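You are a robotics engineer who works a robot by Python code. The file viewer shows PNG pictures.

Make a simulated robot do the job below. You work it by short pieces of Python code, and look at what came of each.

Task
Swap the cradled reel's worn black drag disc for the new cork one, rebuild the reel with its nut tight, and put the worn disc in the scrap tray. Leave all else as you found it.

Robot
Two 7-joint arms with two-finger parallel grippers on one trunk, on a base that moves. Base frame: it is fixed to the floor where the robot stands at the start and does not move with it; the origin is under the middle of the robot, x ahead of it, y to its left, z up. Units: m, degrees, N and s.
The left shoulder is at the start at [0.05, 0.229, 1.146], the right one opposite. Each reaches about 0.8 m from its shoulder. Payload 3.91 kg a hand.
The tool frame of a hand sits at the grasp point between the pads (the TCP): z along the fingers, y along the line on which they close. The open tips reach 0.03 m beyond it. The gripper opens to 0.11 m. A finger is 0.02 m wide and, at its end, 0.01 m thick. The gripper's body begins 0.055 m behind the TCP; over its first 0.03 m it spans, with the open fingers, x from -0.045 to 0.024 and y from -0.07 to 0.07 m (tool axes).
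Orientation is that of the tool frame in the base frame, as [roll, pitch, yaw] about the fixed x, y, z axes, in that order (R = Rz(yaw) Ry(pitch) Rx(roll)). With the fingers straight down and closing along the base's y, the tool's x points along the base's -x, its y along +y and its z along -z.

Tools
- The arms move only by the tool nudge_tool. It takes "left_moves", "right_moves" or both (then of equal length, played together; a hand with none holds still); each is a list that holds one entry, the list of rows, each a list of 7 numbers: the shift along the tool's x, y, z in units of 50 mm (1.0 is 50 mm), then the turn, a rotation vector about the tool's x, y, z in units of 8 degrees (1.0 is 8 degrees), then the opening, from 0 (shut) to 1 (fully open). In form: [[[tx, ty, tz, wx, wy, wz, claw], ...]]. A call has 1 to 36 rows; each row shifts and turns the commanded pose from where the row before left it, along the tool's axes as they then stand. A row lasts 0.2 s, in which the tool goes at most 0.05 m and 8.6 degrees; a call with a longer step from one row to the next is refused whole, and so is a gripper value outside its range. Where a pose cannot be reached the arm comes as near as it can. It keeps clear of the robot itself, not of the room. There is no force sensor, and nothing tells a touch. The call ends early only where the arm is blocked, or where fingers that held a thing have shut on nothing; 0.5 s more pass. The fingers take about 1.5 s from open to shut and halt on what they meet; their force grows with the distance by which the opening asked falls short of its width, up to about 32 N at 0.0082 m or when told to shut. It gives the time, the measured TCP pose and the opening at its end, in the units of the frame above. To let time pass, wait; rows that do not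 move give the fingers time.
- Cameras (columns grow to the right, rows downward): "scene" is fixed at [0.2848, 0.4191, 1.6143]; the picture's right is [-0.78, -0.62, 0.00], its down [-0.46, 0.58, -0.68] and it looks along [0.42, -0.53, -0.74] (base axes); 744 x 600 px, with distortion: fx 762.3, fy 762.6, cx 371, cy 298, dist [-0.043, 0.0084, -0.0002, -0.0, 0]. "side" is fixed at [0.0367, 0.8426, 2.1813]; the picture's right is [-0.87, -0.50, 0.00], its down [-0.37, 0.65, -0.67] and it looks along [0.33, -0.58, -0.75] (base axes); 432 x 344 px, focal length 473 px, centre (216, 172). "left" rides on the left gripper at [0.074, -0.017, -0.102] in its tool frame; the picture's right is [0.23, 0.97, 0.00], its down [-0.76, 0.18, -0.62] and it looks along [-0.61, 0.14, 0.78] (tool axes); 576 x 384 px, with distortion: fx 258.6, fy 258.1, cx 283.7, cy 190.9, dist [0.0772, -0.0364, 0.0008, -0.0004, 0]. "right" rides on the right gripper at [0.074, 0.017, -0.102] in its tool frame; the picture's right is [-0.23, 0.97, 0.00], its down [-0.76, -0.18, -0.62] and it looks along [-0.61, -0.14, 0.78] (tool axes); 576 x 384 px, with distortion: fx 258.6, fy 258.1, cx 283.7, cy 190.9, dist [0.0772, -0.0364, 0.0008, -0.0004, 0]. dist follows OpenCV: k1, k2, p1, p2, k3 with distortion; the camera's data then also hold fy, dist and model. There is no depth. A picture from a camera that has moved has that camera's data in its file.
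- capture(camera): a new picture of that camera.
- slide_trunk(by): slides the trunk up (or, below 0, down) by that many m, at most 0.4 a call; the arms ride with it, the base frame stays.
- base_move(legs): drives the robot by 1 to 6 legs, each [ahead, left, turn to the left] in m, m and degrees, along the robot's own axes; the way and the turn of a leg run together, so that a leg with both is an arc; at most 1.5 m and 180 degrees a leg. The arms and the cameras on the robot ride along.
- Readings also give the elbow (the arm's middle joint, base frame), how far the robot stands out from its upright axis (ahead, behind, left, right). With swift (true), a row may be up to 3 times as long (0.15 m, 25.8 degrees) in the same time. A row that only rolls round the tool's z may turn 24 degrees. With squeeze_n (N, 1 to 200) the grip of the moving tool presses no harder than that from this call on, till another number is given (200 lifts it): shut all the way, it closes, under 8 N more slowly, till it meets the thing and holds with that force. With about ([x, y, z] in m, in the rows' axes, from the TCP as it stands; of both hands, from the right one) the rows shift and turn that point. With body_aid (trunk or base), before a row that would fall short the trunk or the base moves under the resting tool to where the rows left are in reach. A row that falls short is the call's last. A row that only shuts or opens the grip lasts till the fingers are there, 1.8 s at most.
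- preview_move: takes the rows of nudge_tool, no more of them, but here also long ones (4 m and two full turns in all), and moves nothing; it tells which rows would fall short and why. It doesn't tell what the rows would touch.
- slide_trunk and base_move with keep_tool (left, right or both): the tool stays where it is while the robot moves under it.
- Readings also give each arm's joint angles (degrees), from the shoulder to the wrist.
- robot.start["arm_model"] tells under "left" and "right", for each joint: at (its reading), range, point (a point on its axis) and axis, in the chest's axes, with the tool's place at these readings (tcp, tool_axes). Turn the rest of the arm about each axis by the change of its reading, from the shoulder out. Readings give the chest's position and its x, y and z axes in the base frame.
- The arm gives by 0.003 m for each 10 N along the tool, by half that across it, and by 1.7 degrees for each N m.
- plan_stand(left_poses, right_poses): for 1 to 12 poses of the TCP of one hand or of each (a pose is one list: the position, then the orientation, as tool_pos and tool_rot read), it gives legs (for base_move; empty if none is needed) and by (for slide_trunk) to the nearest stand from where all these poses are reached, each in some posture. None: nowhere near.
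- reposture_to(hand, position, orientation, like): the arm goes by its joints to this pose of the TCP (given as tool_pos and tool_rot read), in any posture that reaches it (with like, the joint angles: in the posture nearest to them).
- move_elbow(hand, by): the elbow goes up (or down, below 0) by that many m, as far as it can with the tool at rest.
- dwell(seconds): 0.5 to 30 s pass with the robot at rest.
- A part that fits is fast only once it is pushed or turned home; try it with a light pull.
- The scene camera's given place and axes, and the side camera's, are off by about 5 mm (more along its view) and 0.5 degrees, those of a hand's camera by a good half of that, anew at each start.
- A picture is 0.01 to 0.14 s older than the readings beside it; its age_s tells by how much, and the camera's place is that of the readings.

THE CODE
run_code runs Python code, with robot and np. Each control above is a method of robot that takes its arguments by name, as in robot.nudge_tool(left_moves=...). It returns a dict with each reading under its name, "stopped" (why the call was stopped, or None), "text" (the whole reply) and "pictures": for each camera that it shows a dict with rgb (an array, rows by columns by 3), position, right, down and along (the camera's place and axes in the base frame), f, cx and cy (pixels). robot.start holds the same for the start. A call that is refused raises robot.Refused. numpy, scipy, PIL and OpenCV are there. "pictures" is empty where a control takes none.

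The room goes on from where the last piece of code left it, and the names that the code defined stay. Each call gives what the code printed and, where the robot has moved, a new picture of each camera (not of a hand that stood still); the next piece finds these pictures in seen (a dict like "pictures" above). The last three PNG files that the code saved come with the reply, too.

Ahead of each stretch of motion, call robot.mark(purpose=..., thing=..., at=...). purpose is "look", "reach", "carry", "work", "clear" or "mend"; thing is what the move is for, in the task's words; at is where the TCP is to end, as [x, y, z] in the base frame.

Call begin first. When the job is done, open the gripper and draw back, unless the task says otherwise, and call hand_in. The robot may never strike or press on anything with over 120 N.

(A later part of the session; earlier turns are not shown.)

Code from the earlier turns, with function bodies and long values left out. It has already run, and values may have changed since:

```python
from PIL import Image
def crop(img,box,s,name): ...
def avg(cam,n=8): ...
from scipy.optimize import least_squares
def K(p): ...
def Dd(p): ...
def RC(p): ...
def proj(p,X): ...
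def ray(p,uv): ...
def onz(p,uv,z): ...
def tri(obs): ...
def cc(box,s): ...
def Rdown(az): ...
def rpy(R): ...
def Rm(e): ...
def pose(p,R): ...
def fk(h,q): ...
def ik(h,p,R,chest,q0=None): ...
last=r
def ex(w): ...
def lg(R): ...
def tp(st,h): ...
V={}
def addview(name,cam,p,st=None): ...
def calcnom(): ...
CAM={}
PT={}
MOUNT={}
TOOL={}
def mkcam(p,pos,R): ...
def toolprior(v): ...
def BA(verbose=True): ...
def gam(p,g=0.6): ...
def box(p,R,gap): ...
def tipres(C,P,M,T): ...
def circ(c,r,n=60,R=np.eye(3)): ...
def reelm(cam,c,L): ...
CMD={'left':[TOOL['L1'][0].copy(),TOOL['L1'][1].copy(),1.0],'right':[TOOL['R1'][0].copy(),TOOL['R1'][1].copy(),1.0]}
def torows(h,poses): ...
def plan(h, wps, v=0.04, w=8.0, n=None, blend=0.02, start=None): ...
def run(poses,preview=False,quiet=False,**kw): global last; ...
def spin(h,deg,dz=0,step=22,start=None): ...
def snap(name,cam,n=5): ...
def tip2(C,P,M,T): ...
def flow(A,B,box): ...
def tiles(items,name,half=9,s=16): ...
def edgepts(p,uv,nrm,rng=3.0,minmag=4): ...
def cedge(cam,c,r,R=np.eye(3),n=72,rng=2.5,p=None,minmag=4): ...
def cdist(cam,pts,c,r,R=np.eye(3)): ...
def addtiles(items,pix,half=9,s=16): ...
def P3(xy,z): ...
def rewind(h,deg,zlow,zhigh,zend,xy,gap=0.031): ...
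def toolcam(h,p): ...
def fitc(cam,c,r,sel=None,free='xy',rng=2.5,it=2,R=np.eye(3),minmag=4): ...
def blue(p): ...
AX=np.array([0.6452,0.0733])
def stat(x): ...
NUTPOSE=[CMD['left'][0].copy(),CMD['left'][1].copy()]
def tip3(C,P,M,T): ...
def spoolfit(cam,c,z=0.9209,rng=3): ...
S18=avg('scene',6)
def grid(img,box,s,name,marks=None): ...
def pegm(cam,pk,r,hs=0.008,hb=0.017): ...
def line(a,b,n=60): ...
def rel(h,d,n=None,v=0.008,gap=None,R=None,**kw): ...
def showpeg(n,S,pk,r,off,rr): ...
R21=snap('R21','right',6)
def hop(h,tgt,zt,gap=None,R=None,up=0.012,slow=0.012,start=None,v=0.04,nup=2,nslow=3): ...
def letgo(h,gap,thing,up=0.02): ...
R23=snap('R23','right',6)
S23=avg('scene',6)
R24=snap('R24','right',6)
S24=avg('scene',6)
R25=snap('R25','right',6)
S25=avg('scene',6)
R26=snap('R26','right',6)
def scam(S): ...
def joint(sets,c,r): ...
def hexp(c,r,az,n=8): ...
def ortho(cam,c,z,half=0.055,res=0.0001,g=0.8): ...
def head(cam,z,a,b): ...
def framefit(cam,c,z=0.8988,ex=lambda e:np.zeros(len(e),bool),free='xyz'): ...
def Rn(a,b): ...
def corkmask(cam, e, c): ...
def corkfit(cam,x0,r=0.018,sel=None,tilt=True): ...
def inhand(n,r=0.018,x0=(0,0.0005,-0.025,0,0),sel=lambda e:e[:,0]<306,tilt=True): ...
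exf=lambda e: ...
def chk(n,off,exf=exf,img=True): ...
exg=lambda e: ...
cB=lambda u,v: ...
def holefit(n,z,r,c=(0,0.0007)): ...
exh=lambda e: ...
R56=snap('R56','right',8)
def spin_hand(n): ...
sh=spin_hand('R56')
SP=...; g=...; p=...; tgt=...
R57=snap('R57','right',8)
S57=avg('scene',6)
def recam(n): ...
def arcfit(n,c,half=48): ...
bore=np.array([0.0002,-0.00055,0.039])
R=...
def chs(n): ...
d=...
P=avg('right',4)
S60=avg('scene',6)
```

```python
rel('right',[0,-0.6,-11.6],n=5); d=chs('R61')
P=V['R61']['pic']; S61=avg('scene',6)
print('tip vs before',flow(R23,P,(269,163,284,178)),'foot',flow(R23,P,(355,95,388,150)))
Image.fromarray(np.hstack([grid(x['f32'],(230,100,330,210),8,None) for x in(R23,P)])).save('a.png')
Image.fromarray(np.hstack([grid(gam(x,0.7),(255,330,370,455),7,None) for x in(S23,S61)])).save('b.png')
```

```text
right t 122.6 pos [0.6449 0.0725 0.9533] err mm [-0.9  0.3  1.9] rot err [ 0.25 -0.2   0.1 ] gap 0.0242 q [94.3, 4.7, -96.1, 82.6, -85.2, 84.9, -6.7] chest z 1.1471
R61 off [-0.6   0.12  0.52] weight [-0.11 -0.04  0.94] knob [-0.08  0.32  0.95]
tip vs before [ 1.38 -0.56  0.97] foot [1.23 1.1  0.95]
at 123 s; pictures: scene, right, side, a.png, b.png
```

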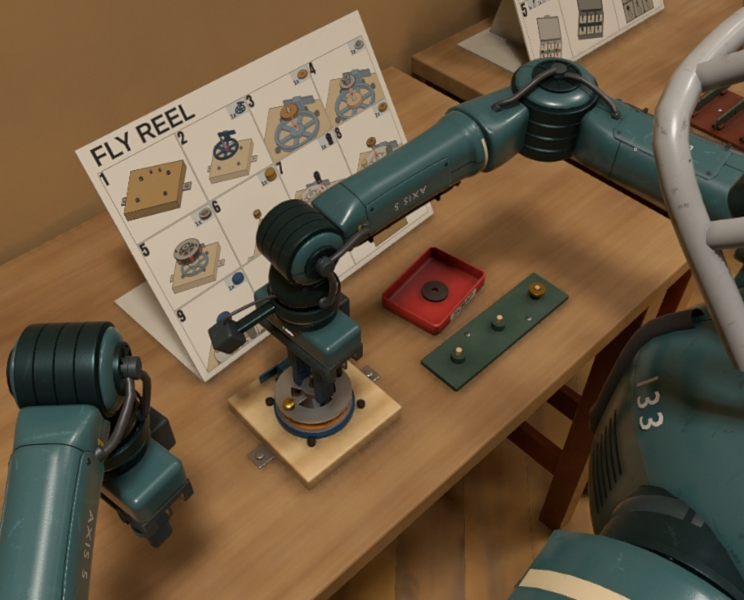

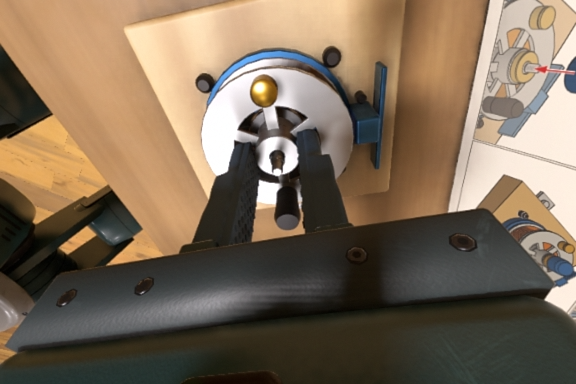

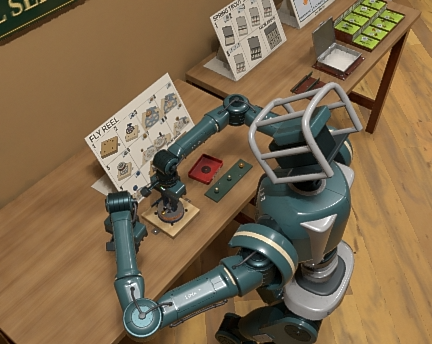

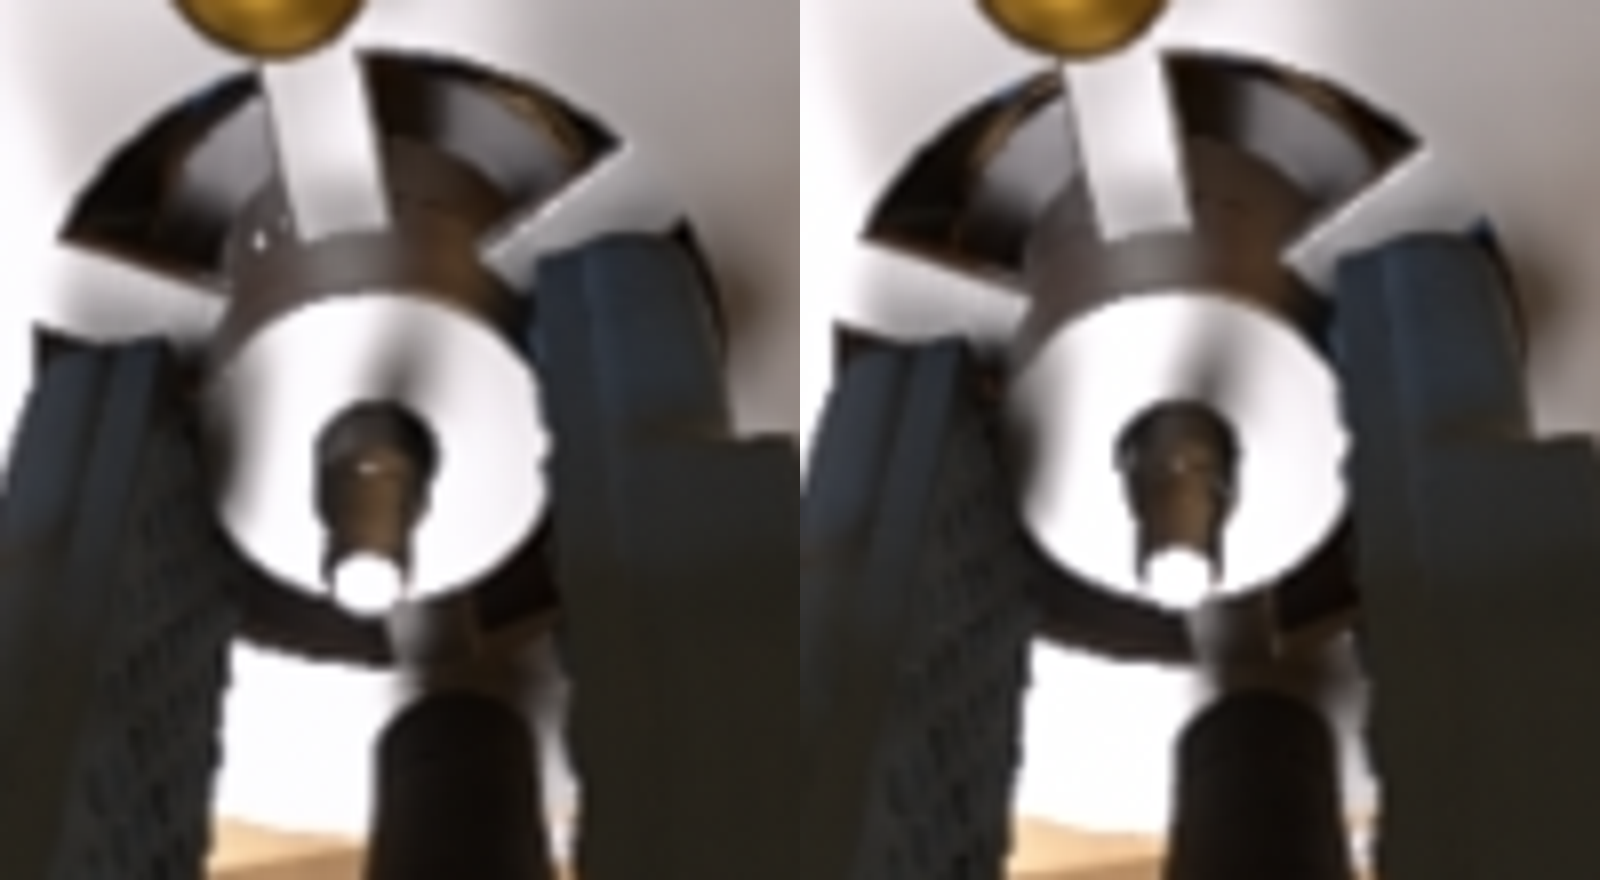

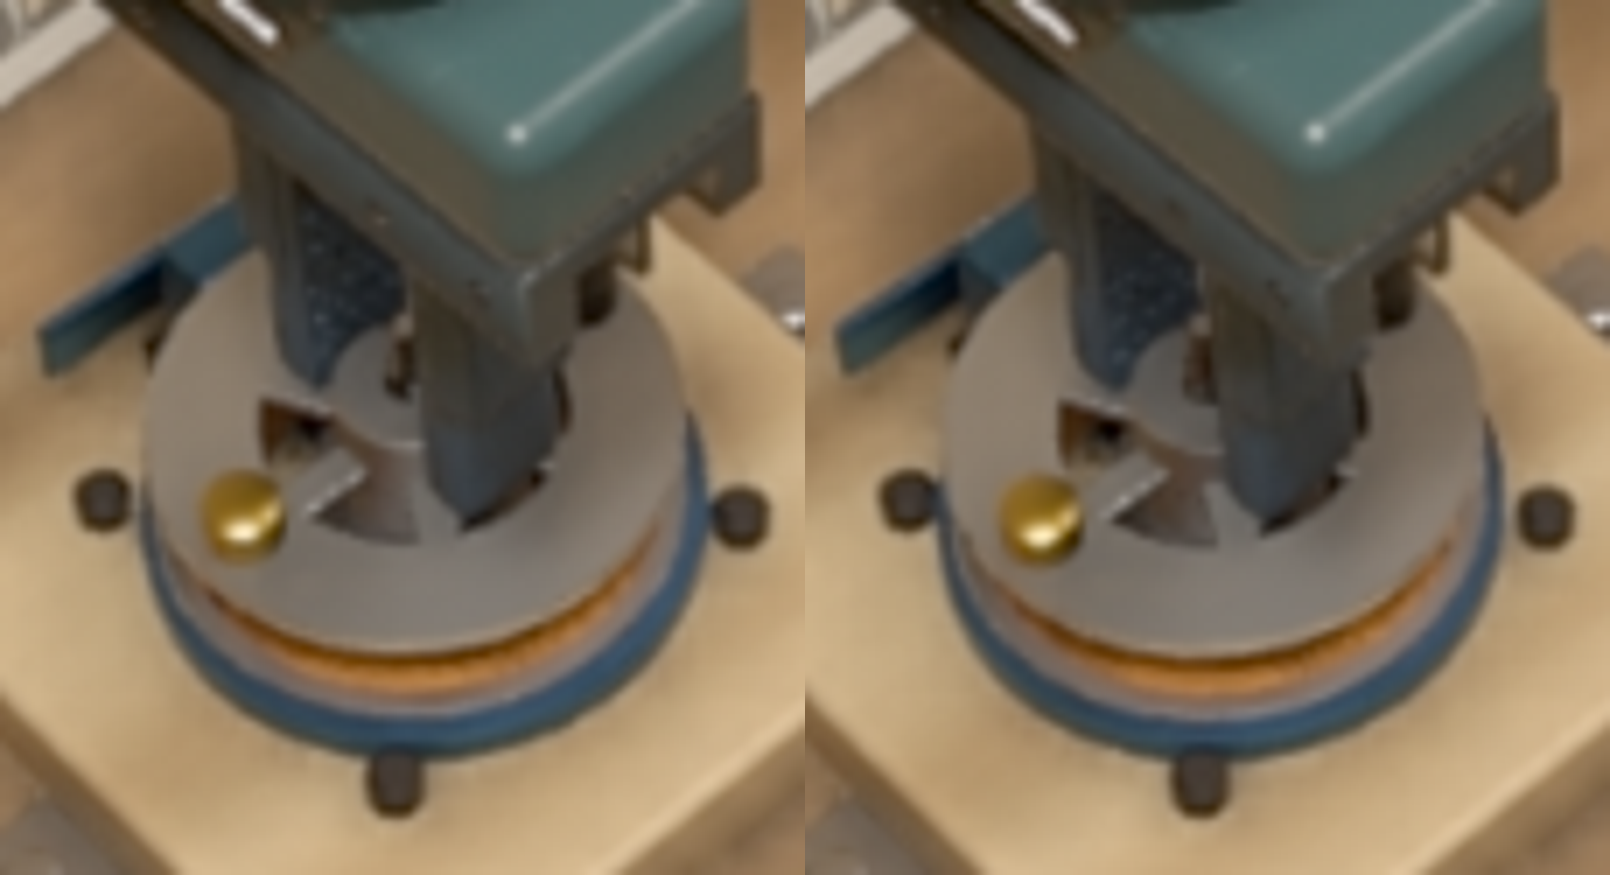

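```python
run({'right':[letgo('right',0.033,"spool",0.0)]})
pk=PT['peg3']
robot.mark(purpose="reach",thing="brass washer",at=P3(pk,0.918).tolist())
run({'right':hop('right',P3(pk+[0.001,-0.0003,0],0.932),1.01,gap=0.032)})
R62=snap('R62','right',8); S62=avg('scene',8)
cam=CAM['R62']; t,R=TOOL['R62']
pt,e1,r1=fitc(cam,pk,0.0036,free='xyr',rng=3.5); print('peg top',pt,r1,((pt[:3]-t)*1000).round(2))
wa,e3,r1=fitc(cam,pt[:3]-[0,0,0.0035],0.011,free='xy',rng=2.5,sel=lambda a,e:(e[:,1]>138)); print('washer',wa,r1,((wa[:3]-t)*1000).round(2))
grid(gam(R62,0.7),(235,100,325,190),11,'a.png',[e1,e3])
Image.fromarray(np.hstack([grid(gam(x,0.7),(255,340,370,455),7,None) for x in(S18,S62)])).save('b.png')
```

```text
right t 123.2 pos [0.6453 0.0719 0.9517] err mm [-0.5 -0.3  0.3] rot err [ 0.25 -0.2   0.1 ] gap 0.0329 q [94.1, 4.8, -96.2, 82.5, -85.3, 84.8, -6.8] chest z 1.147
right t 127.1 pos [ 0.5398 -0.2398  0.9323] err mm [-0.9  0.9  0.3] rot err [ 0.15 -0.19  0.1 ] gap 0.0334 q [92.3, 69.3, -98.0, 130.3, -93.3, 85.1, -23.1] chest z 1.1466
peg top [ 0.5397 -0.2409  0.8948  0.0033] 0.04715509758469623 [ -0.39  -1.01 -37.53]
washer [ 0.5391 -0.242   0.8913  0.011 ] 0.08468975058390683 [ -0.98  -2.13 -41.03]
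at 127 s; pictures: scene, right, side, a.png, b.png
```

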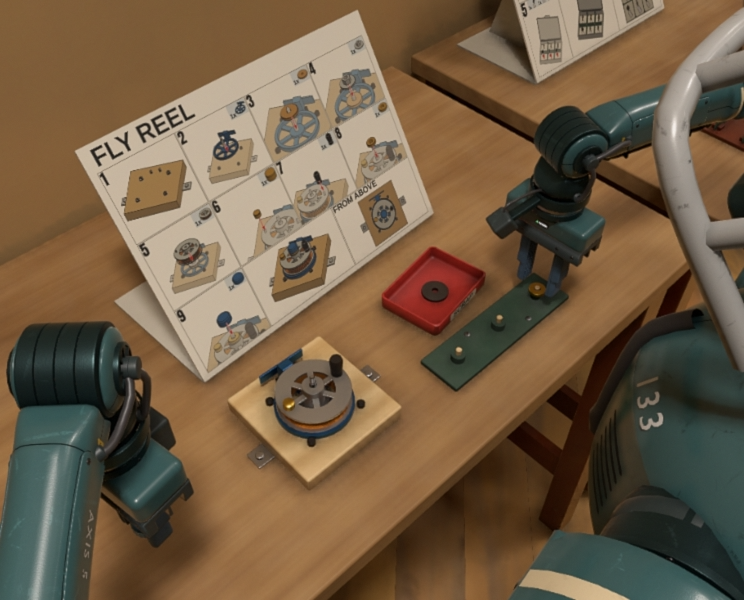

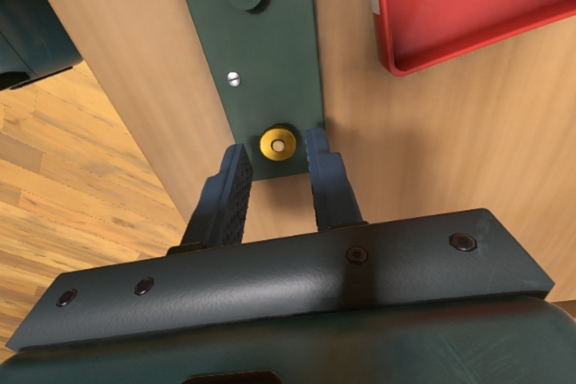

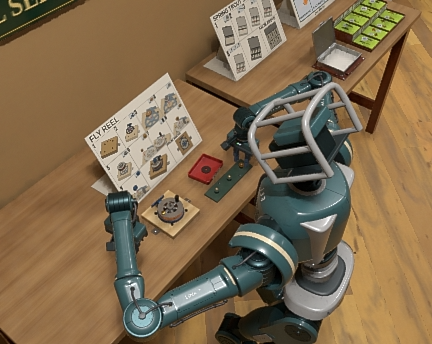

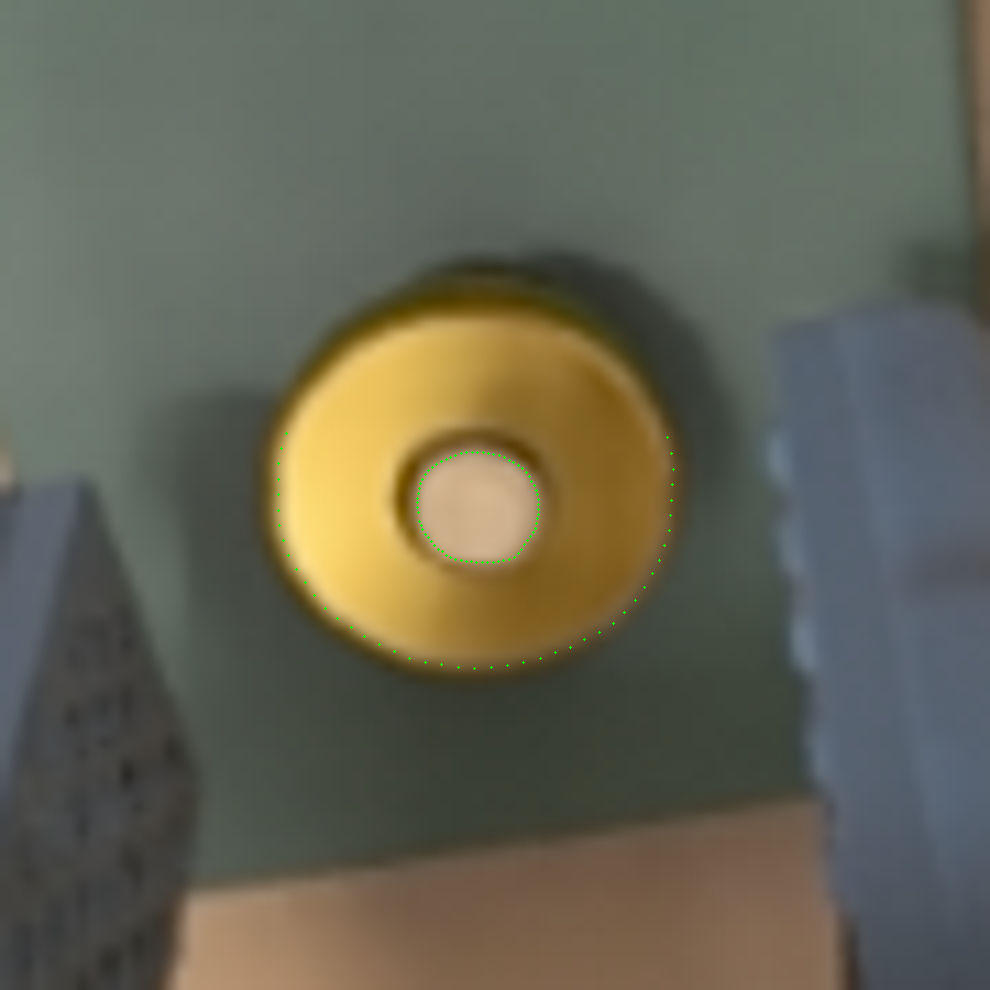

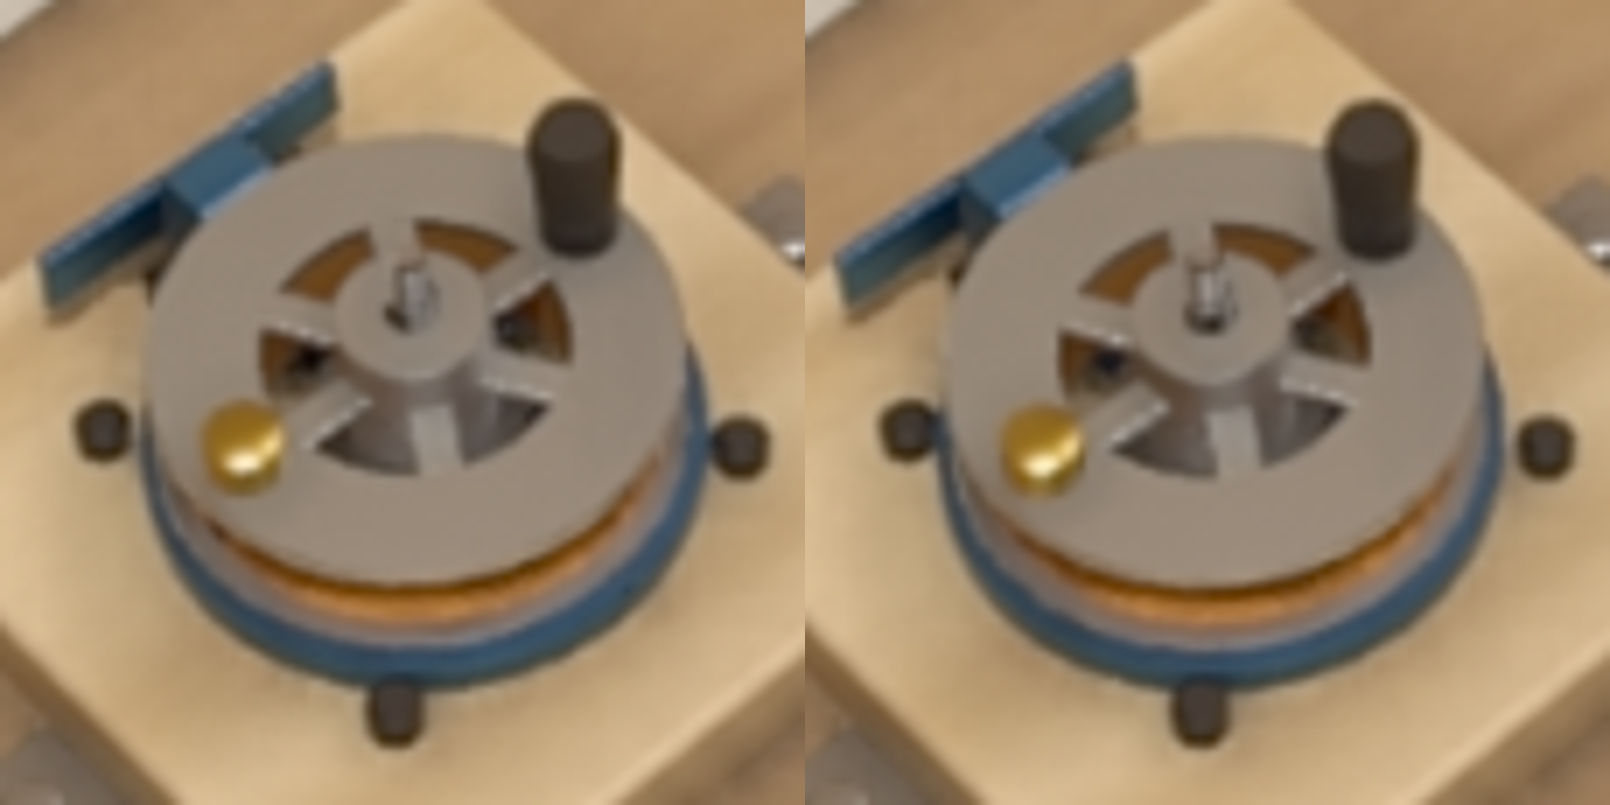

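```python
p,R,g=CMD['right']; tgt=p+np.array([0,-1.0,-13.2])/1000
run({'right':plan('right',[(tgt,None,0.03)],n=4)+[(tgt,R,0.0)]},squeeze_n=14)
R63=snap('R63','right',8)
print('vs first grip',flow(R21,R63,(258,130,294,174)))
if 0.020<last['right_finger_gap']<0.0225:
    robot.mark(purpose="carry",thing="brass washer",at=P3(SP,0.962).tolist())
    run({'right':hop('right',P3(SP+[0.0012,-0.0007],0.984),1.012,slow=0.01,nup=3)})
R64=snap('R64','right',8); S64=avg('scene',6)
holefit('R18',0.0276,0.0044); wh,e=holefit('R64',0.0267,0.0044)
def chw(n):
    x,e,t,R=arcfit(n,SP); d=(t+R@wh-x)*1000-[0.15,0.3,0]; print(n,'washer-frame',d.round(2)); return d
d=chw('R64')
Image.fromarray(np.hstack([grid(gam(x,0.8),(230,100,330,200),8,None) for x in(R63,R64)])).save('a.png')
```

```text
right t 129.0 pos [ 0.5389 -0.2409  0.9188] err mm [-1.8  0.8 -0. ] rot err [ 0.15 -0.19  0.1 ] gap 0.0213 q [90.5, 69.4, -98.9, 130.2, -95.6, 83.5, -23.0] chest z 1.1466
vs first grip [0.61 1.18 0.96]
right t 132.9 pos [0.6453 0.0735 0.9835] err mm [-0.5  0.9 -0.5] rot err [ 0.15 -0.19  0.1 ] gap 0.0213 q [97.1, 4.8, -93.8, 82.1, -82.8, 87.8, -7.1] chest z 1.1466
R18 hole in hand [-0.54 -0.73 27.6   4.31] 0.07
R64 hole in hand [-0.74 -0.71 26.7   4.26] 0.05
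R64 washer-frame [ 0.28 -1.43 58.92]
at 133 s; pictures: scene, right, side, a.png
```

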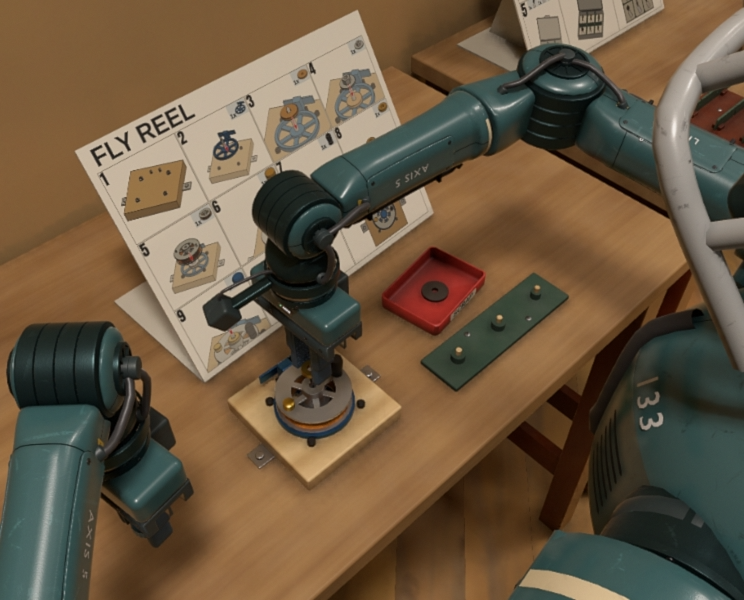

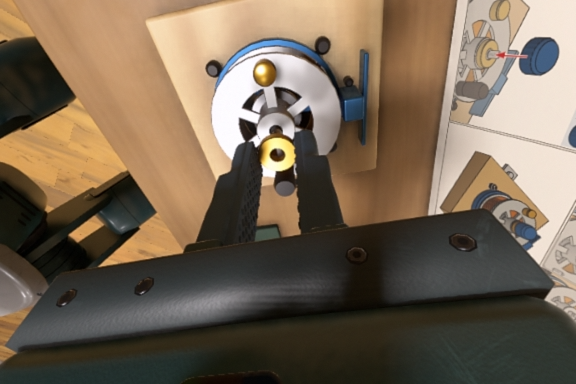

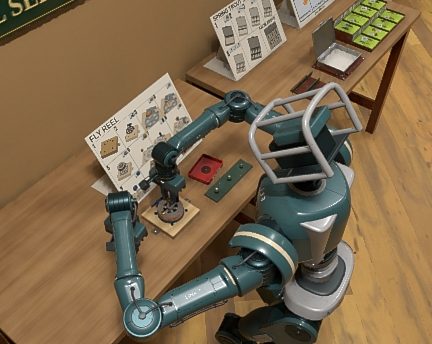

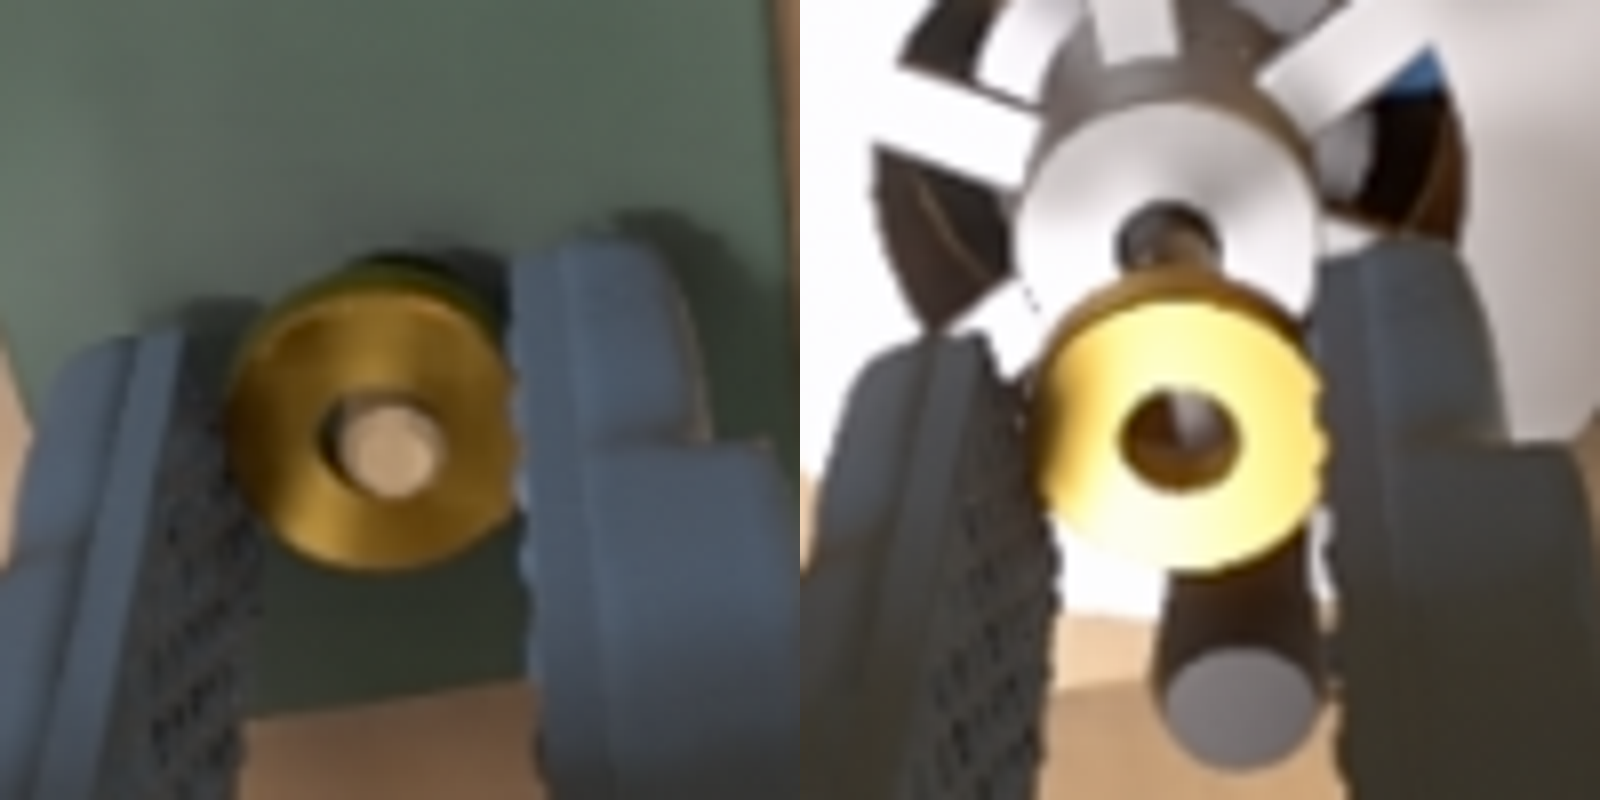

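```python
robot.mark(purpose="carry",thing="brass washer",at=[0.6452,0.0738,0.9615])
rel('right',[-0.2,1.2,-6],n=3)
p=snap('R65','right'); chw('R65')
from PIL import Image
Image.fromarray(np.clip(p['rgb'],0,255).astype(np.uint8)).resize((1152,768),Image.LANCZOS).save('a.png')
```

```text
right t 133.7 pos [0.6447 0.0733 0.979 ] err mm [-0.9 -0.5  1. ] rot err [ 0.15 -0.19  0.1 ] gap 0.0213 q [96.6, 4.6, -94.2, 82.1, -83.2, 87.4, -7.0] chest z 1.1466
R65 washer-frame [-0.28 -0.47 53.46]
at 134 s; pictures: scene, right, side, a.png
```

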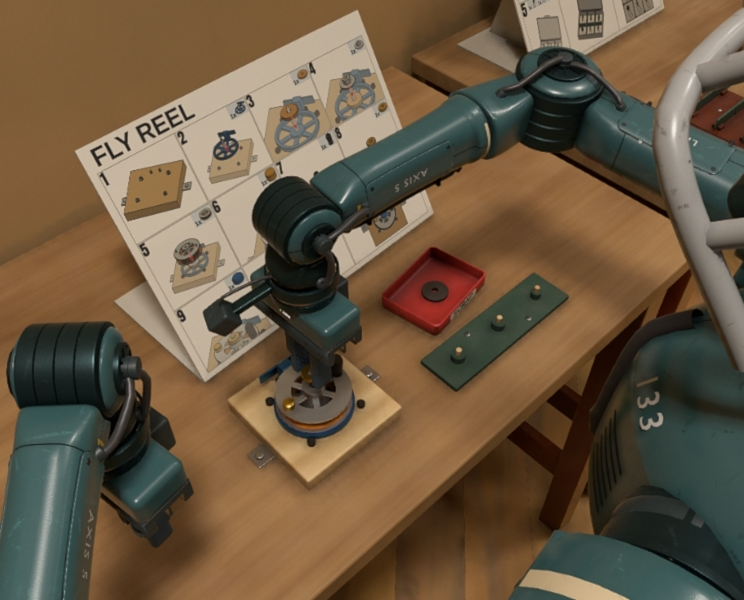

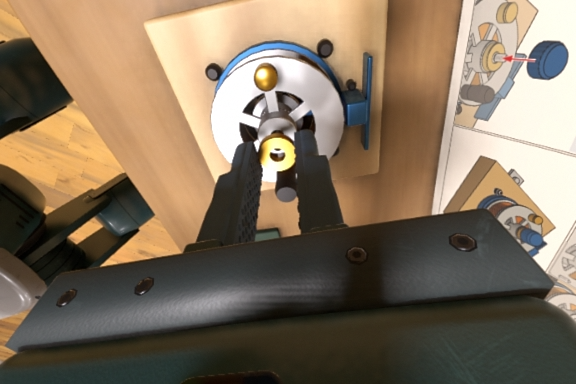

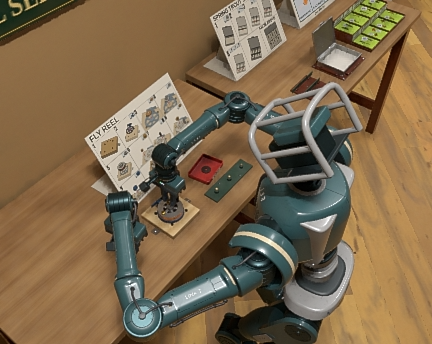

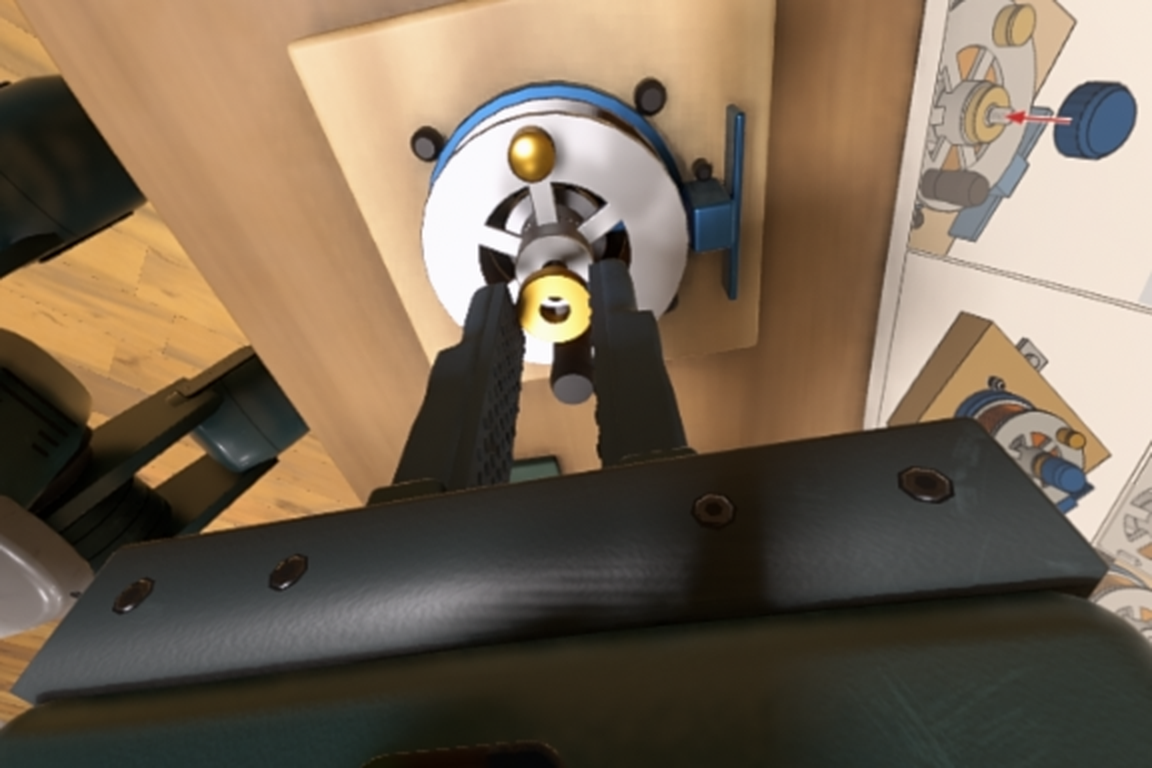

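```python
rel('right',[0.3,0.4,-13],n=4)
p=snap('R66','right'); chw('R66')
grid(p['rgb'],(220,90,340,200),7,'a.png')
```

```text
right t 135.0 pos [0.6451 0.0746 0.9664] err mm [-0.8  0.4  1.4] rot err [ 0.15 -0.19  0.1 ] gap 0.0213 q [95.4, 4.5, -95.1, 82.0, -84.2, 86.2, -7.0] chest z 1.1466
R66 washer-frame [ 0.42  0.09 40.56]
at 135 s; pictures: scene, right, side, a.png
```

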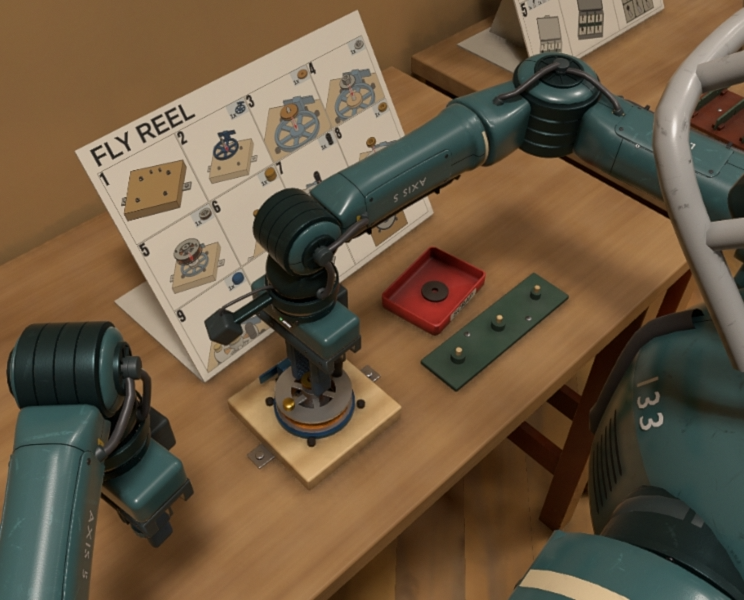

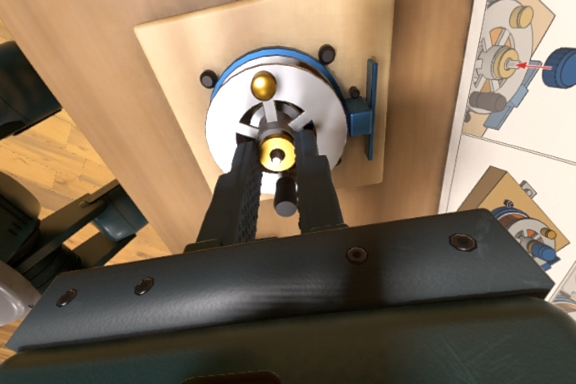

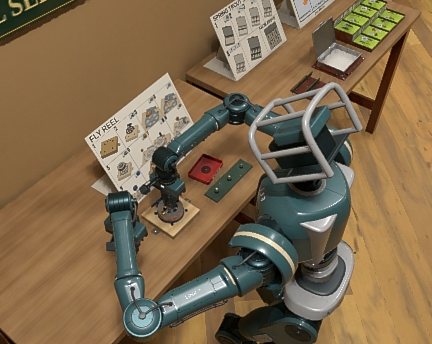

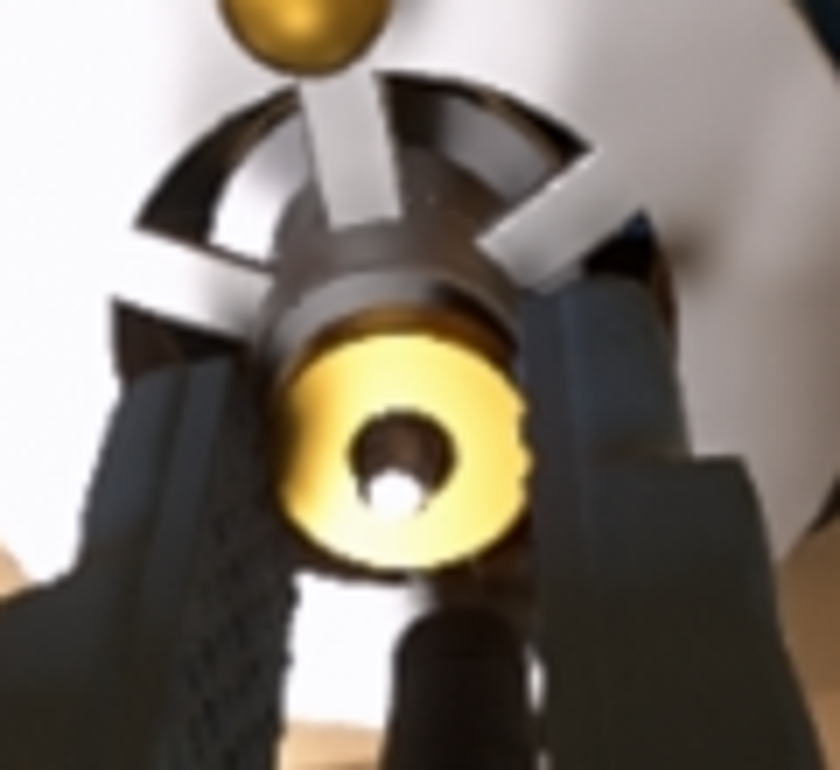

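```python
rel('right',[-0.3,-0.1,-4.6],n=3)
p=snap('R67','right'); chw('R67')
a=grid(p['rgb'],(220,90,340,200),5,None); b=grid(V['R17']['rgb'] if 'rgb' in V['R17'] else V['R17']['pic']['rgb'],(220,90,340,200),5,None) if isinstance(V['R17'],dict) else None
print(type(a),type(V['R17']), V['R17'].keys() if isinstance(V['R17'],dict) else '')
if b is not None:
    Image.fromarray(np.hstack([np.array(a),np.array(b)])).save('a.png')
```

```text
right t 136.0 pos [0.6446 0.0735 0.9622] err mm [-1.  -0.6  1.8] rot err [ 0.15 -0.19  0.1 ] gap 0.0213 q [95.0, 4.5, -95.4, 82.2, -84.6, 85.9, -6.8] chest z 1.1466
R67 washer-frame [-0.13 -0.06 36.87]
<class 'numpy.ndarray'> <class 'dict'> dict_keys(['cam', 'pic', 'st'])
at 136 s; pictures: scene, right, side, a.png
```

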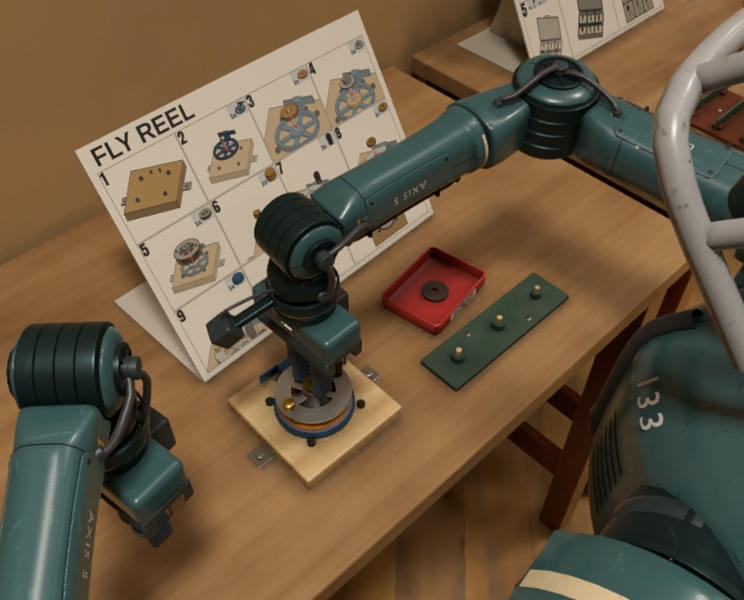

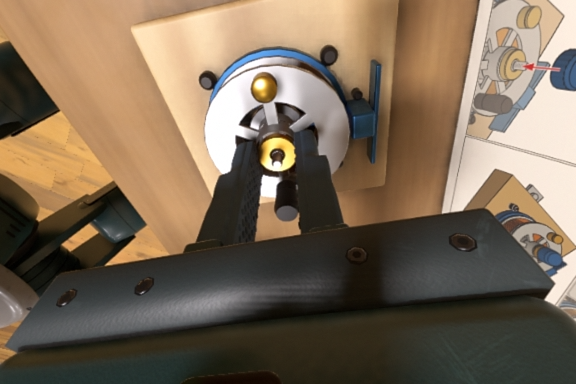

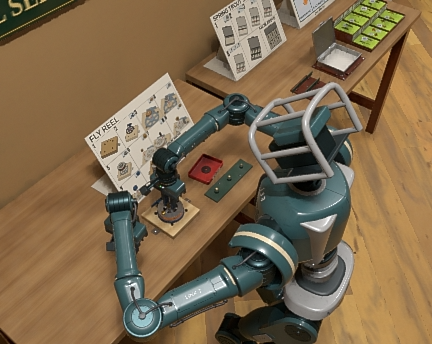

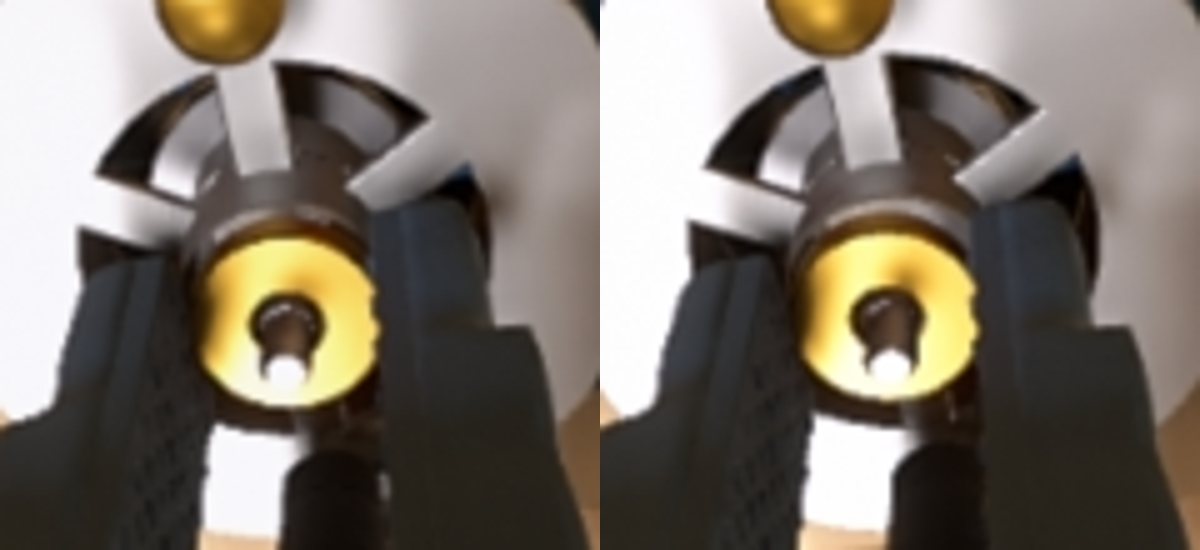

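```python
p0,R0,g0=CMD['right']
a=[letgo('right',0.033,"brass washer",0.04)]
a+=plan('right',[(P3(p0,1.0),None,None)],n=3,start=a[-1])
run({'right':a})
p=snap('R68','right'); S68=avg('scene',5)
A=grid(p['rgb'],(220,60,340,170),5,None); B=grid(S68['rgb'],(255,350,375,460),5,None)
Image.fromarray(np.hstack([A,B])).save('a.png')
rr=plan('right',[(P3(p0,1.02),None,None),([0.52,-0.24,1.06],None,0.11)],v=0.04,blend=0.03)
ll=plan('left',[(P3(AX,1.025),NUTPOSE[1],None),(P3(AX,0.988),None,None)],v=0.032,blend=0.025)
print(len(rr),len(ll))
run({'right':rr,'left':[tuple(CMD['left'])]+ll},preview=True)
```

```text
right t 137.4 pos [0.644  0.0735 1.0014] err mm [-1.6 -0.6  1.4] rot err [ 0.15 -0.19  0.1 ] gap 0.0333 q [98.5, 4.7, -92.5, 81.7, -81.6, 89.5, -7.2] chest z 1.1466
11 10
every row is in reach
at 137 s; pictures: scene, right, side, a.png
```

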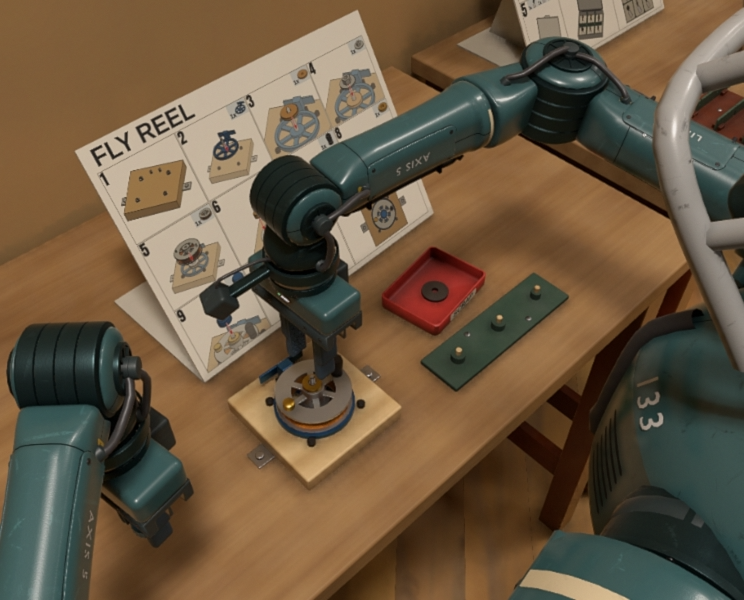

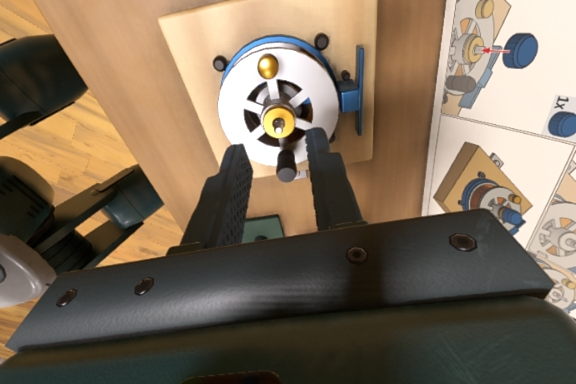

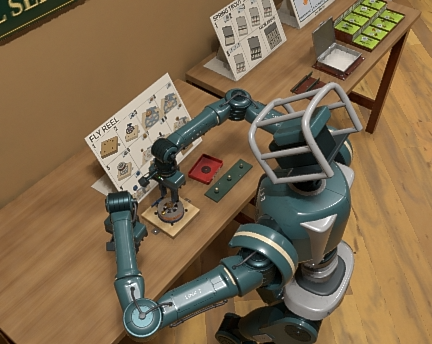

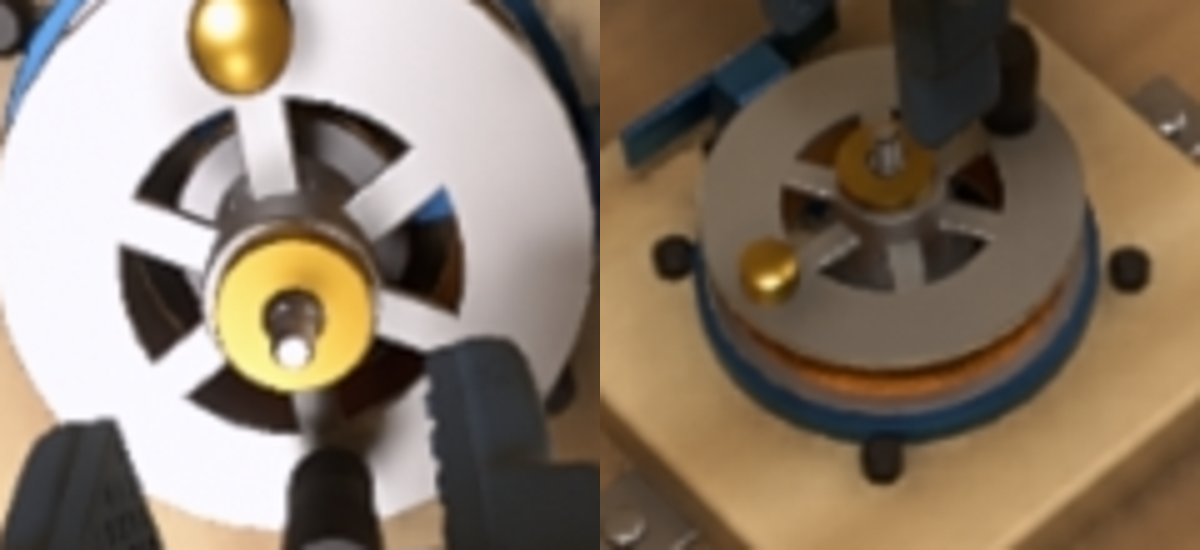

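```python
robot.mark(purpose="carry",thing="nut",at=[0.6452,0.0733,0.968])
ll2=[tuple(CMD['left'])]+ll
ll2+= [(P3(AX,0.983),NUTPOSE[1],0.0),(P3(AX,0.980),NUTPOSE[1],0.0)]
run({'right':rr,'left':ll2},squeeze_n=200)
p=snap('L69','left'); S69=avg('scene',5)
x,e,t,R=arcfit('L69',SP); print('L69',x,t,(t-x)*1000)
x0,e0,t0,R0=arcfit('L15',SP); print('L15',x0,t0,(t0-x0)*1000)
print(((t+R@[0,0,0.03])-x)*1000,((t0+R0@[0,0,0.03])-x0)*1000)
A=grid(p['rgb'],(200,30,380,230),3,None); B=grid(V['L15']['pic']['rgb'],(200,30,380,230),3,None)
Image.fromarray(np.hstack([A,B])).save('a.png')
```

```text
right t 140.4 pos [ 0.5191 -0.2403  1.0582] err mm [-0.9 -0.3 -1.8] rot err [-0.03  0.03  0.2 ] gap 0.1099 q [107.5, 69.8, -86.2, 131.1, -72.1, 101.3, -21.0] chest z 1.1457
left t 140.4 pos [0.6448 0.0716 0.9797] err mm [-0.4 -1.7 -0.3] rot err [ 0.26 -0.3   0.2 ] gap 0.025 q [89.0, 23.3, -84.4, 97.1, -90.4, 95.0, 165.8] chest z 1.1457
L69 [0.6445 0.0733 0.8988] [0.6452 0.0722 0.9797] [ 0.7136 -1.0955 80.9007]
L15 [0.6453 0.0726 0.8988] [0.646  0.0728 0.9749] [ 0.6524  0.1483 76.1191]
[ 0.8163 -1.1501 50.901 ] [ 0.718   0.1096 46.1192]
at 140 s; pictures: scene, right, left, side, a.png
```

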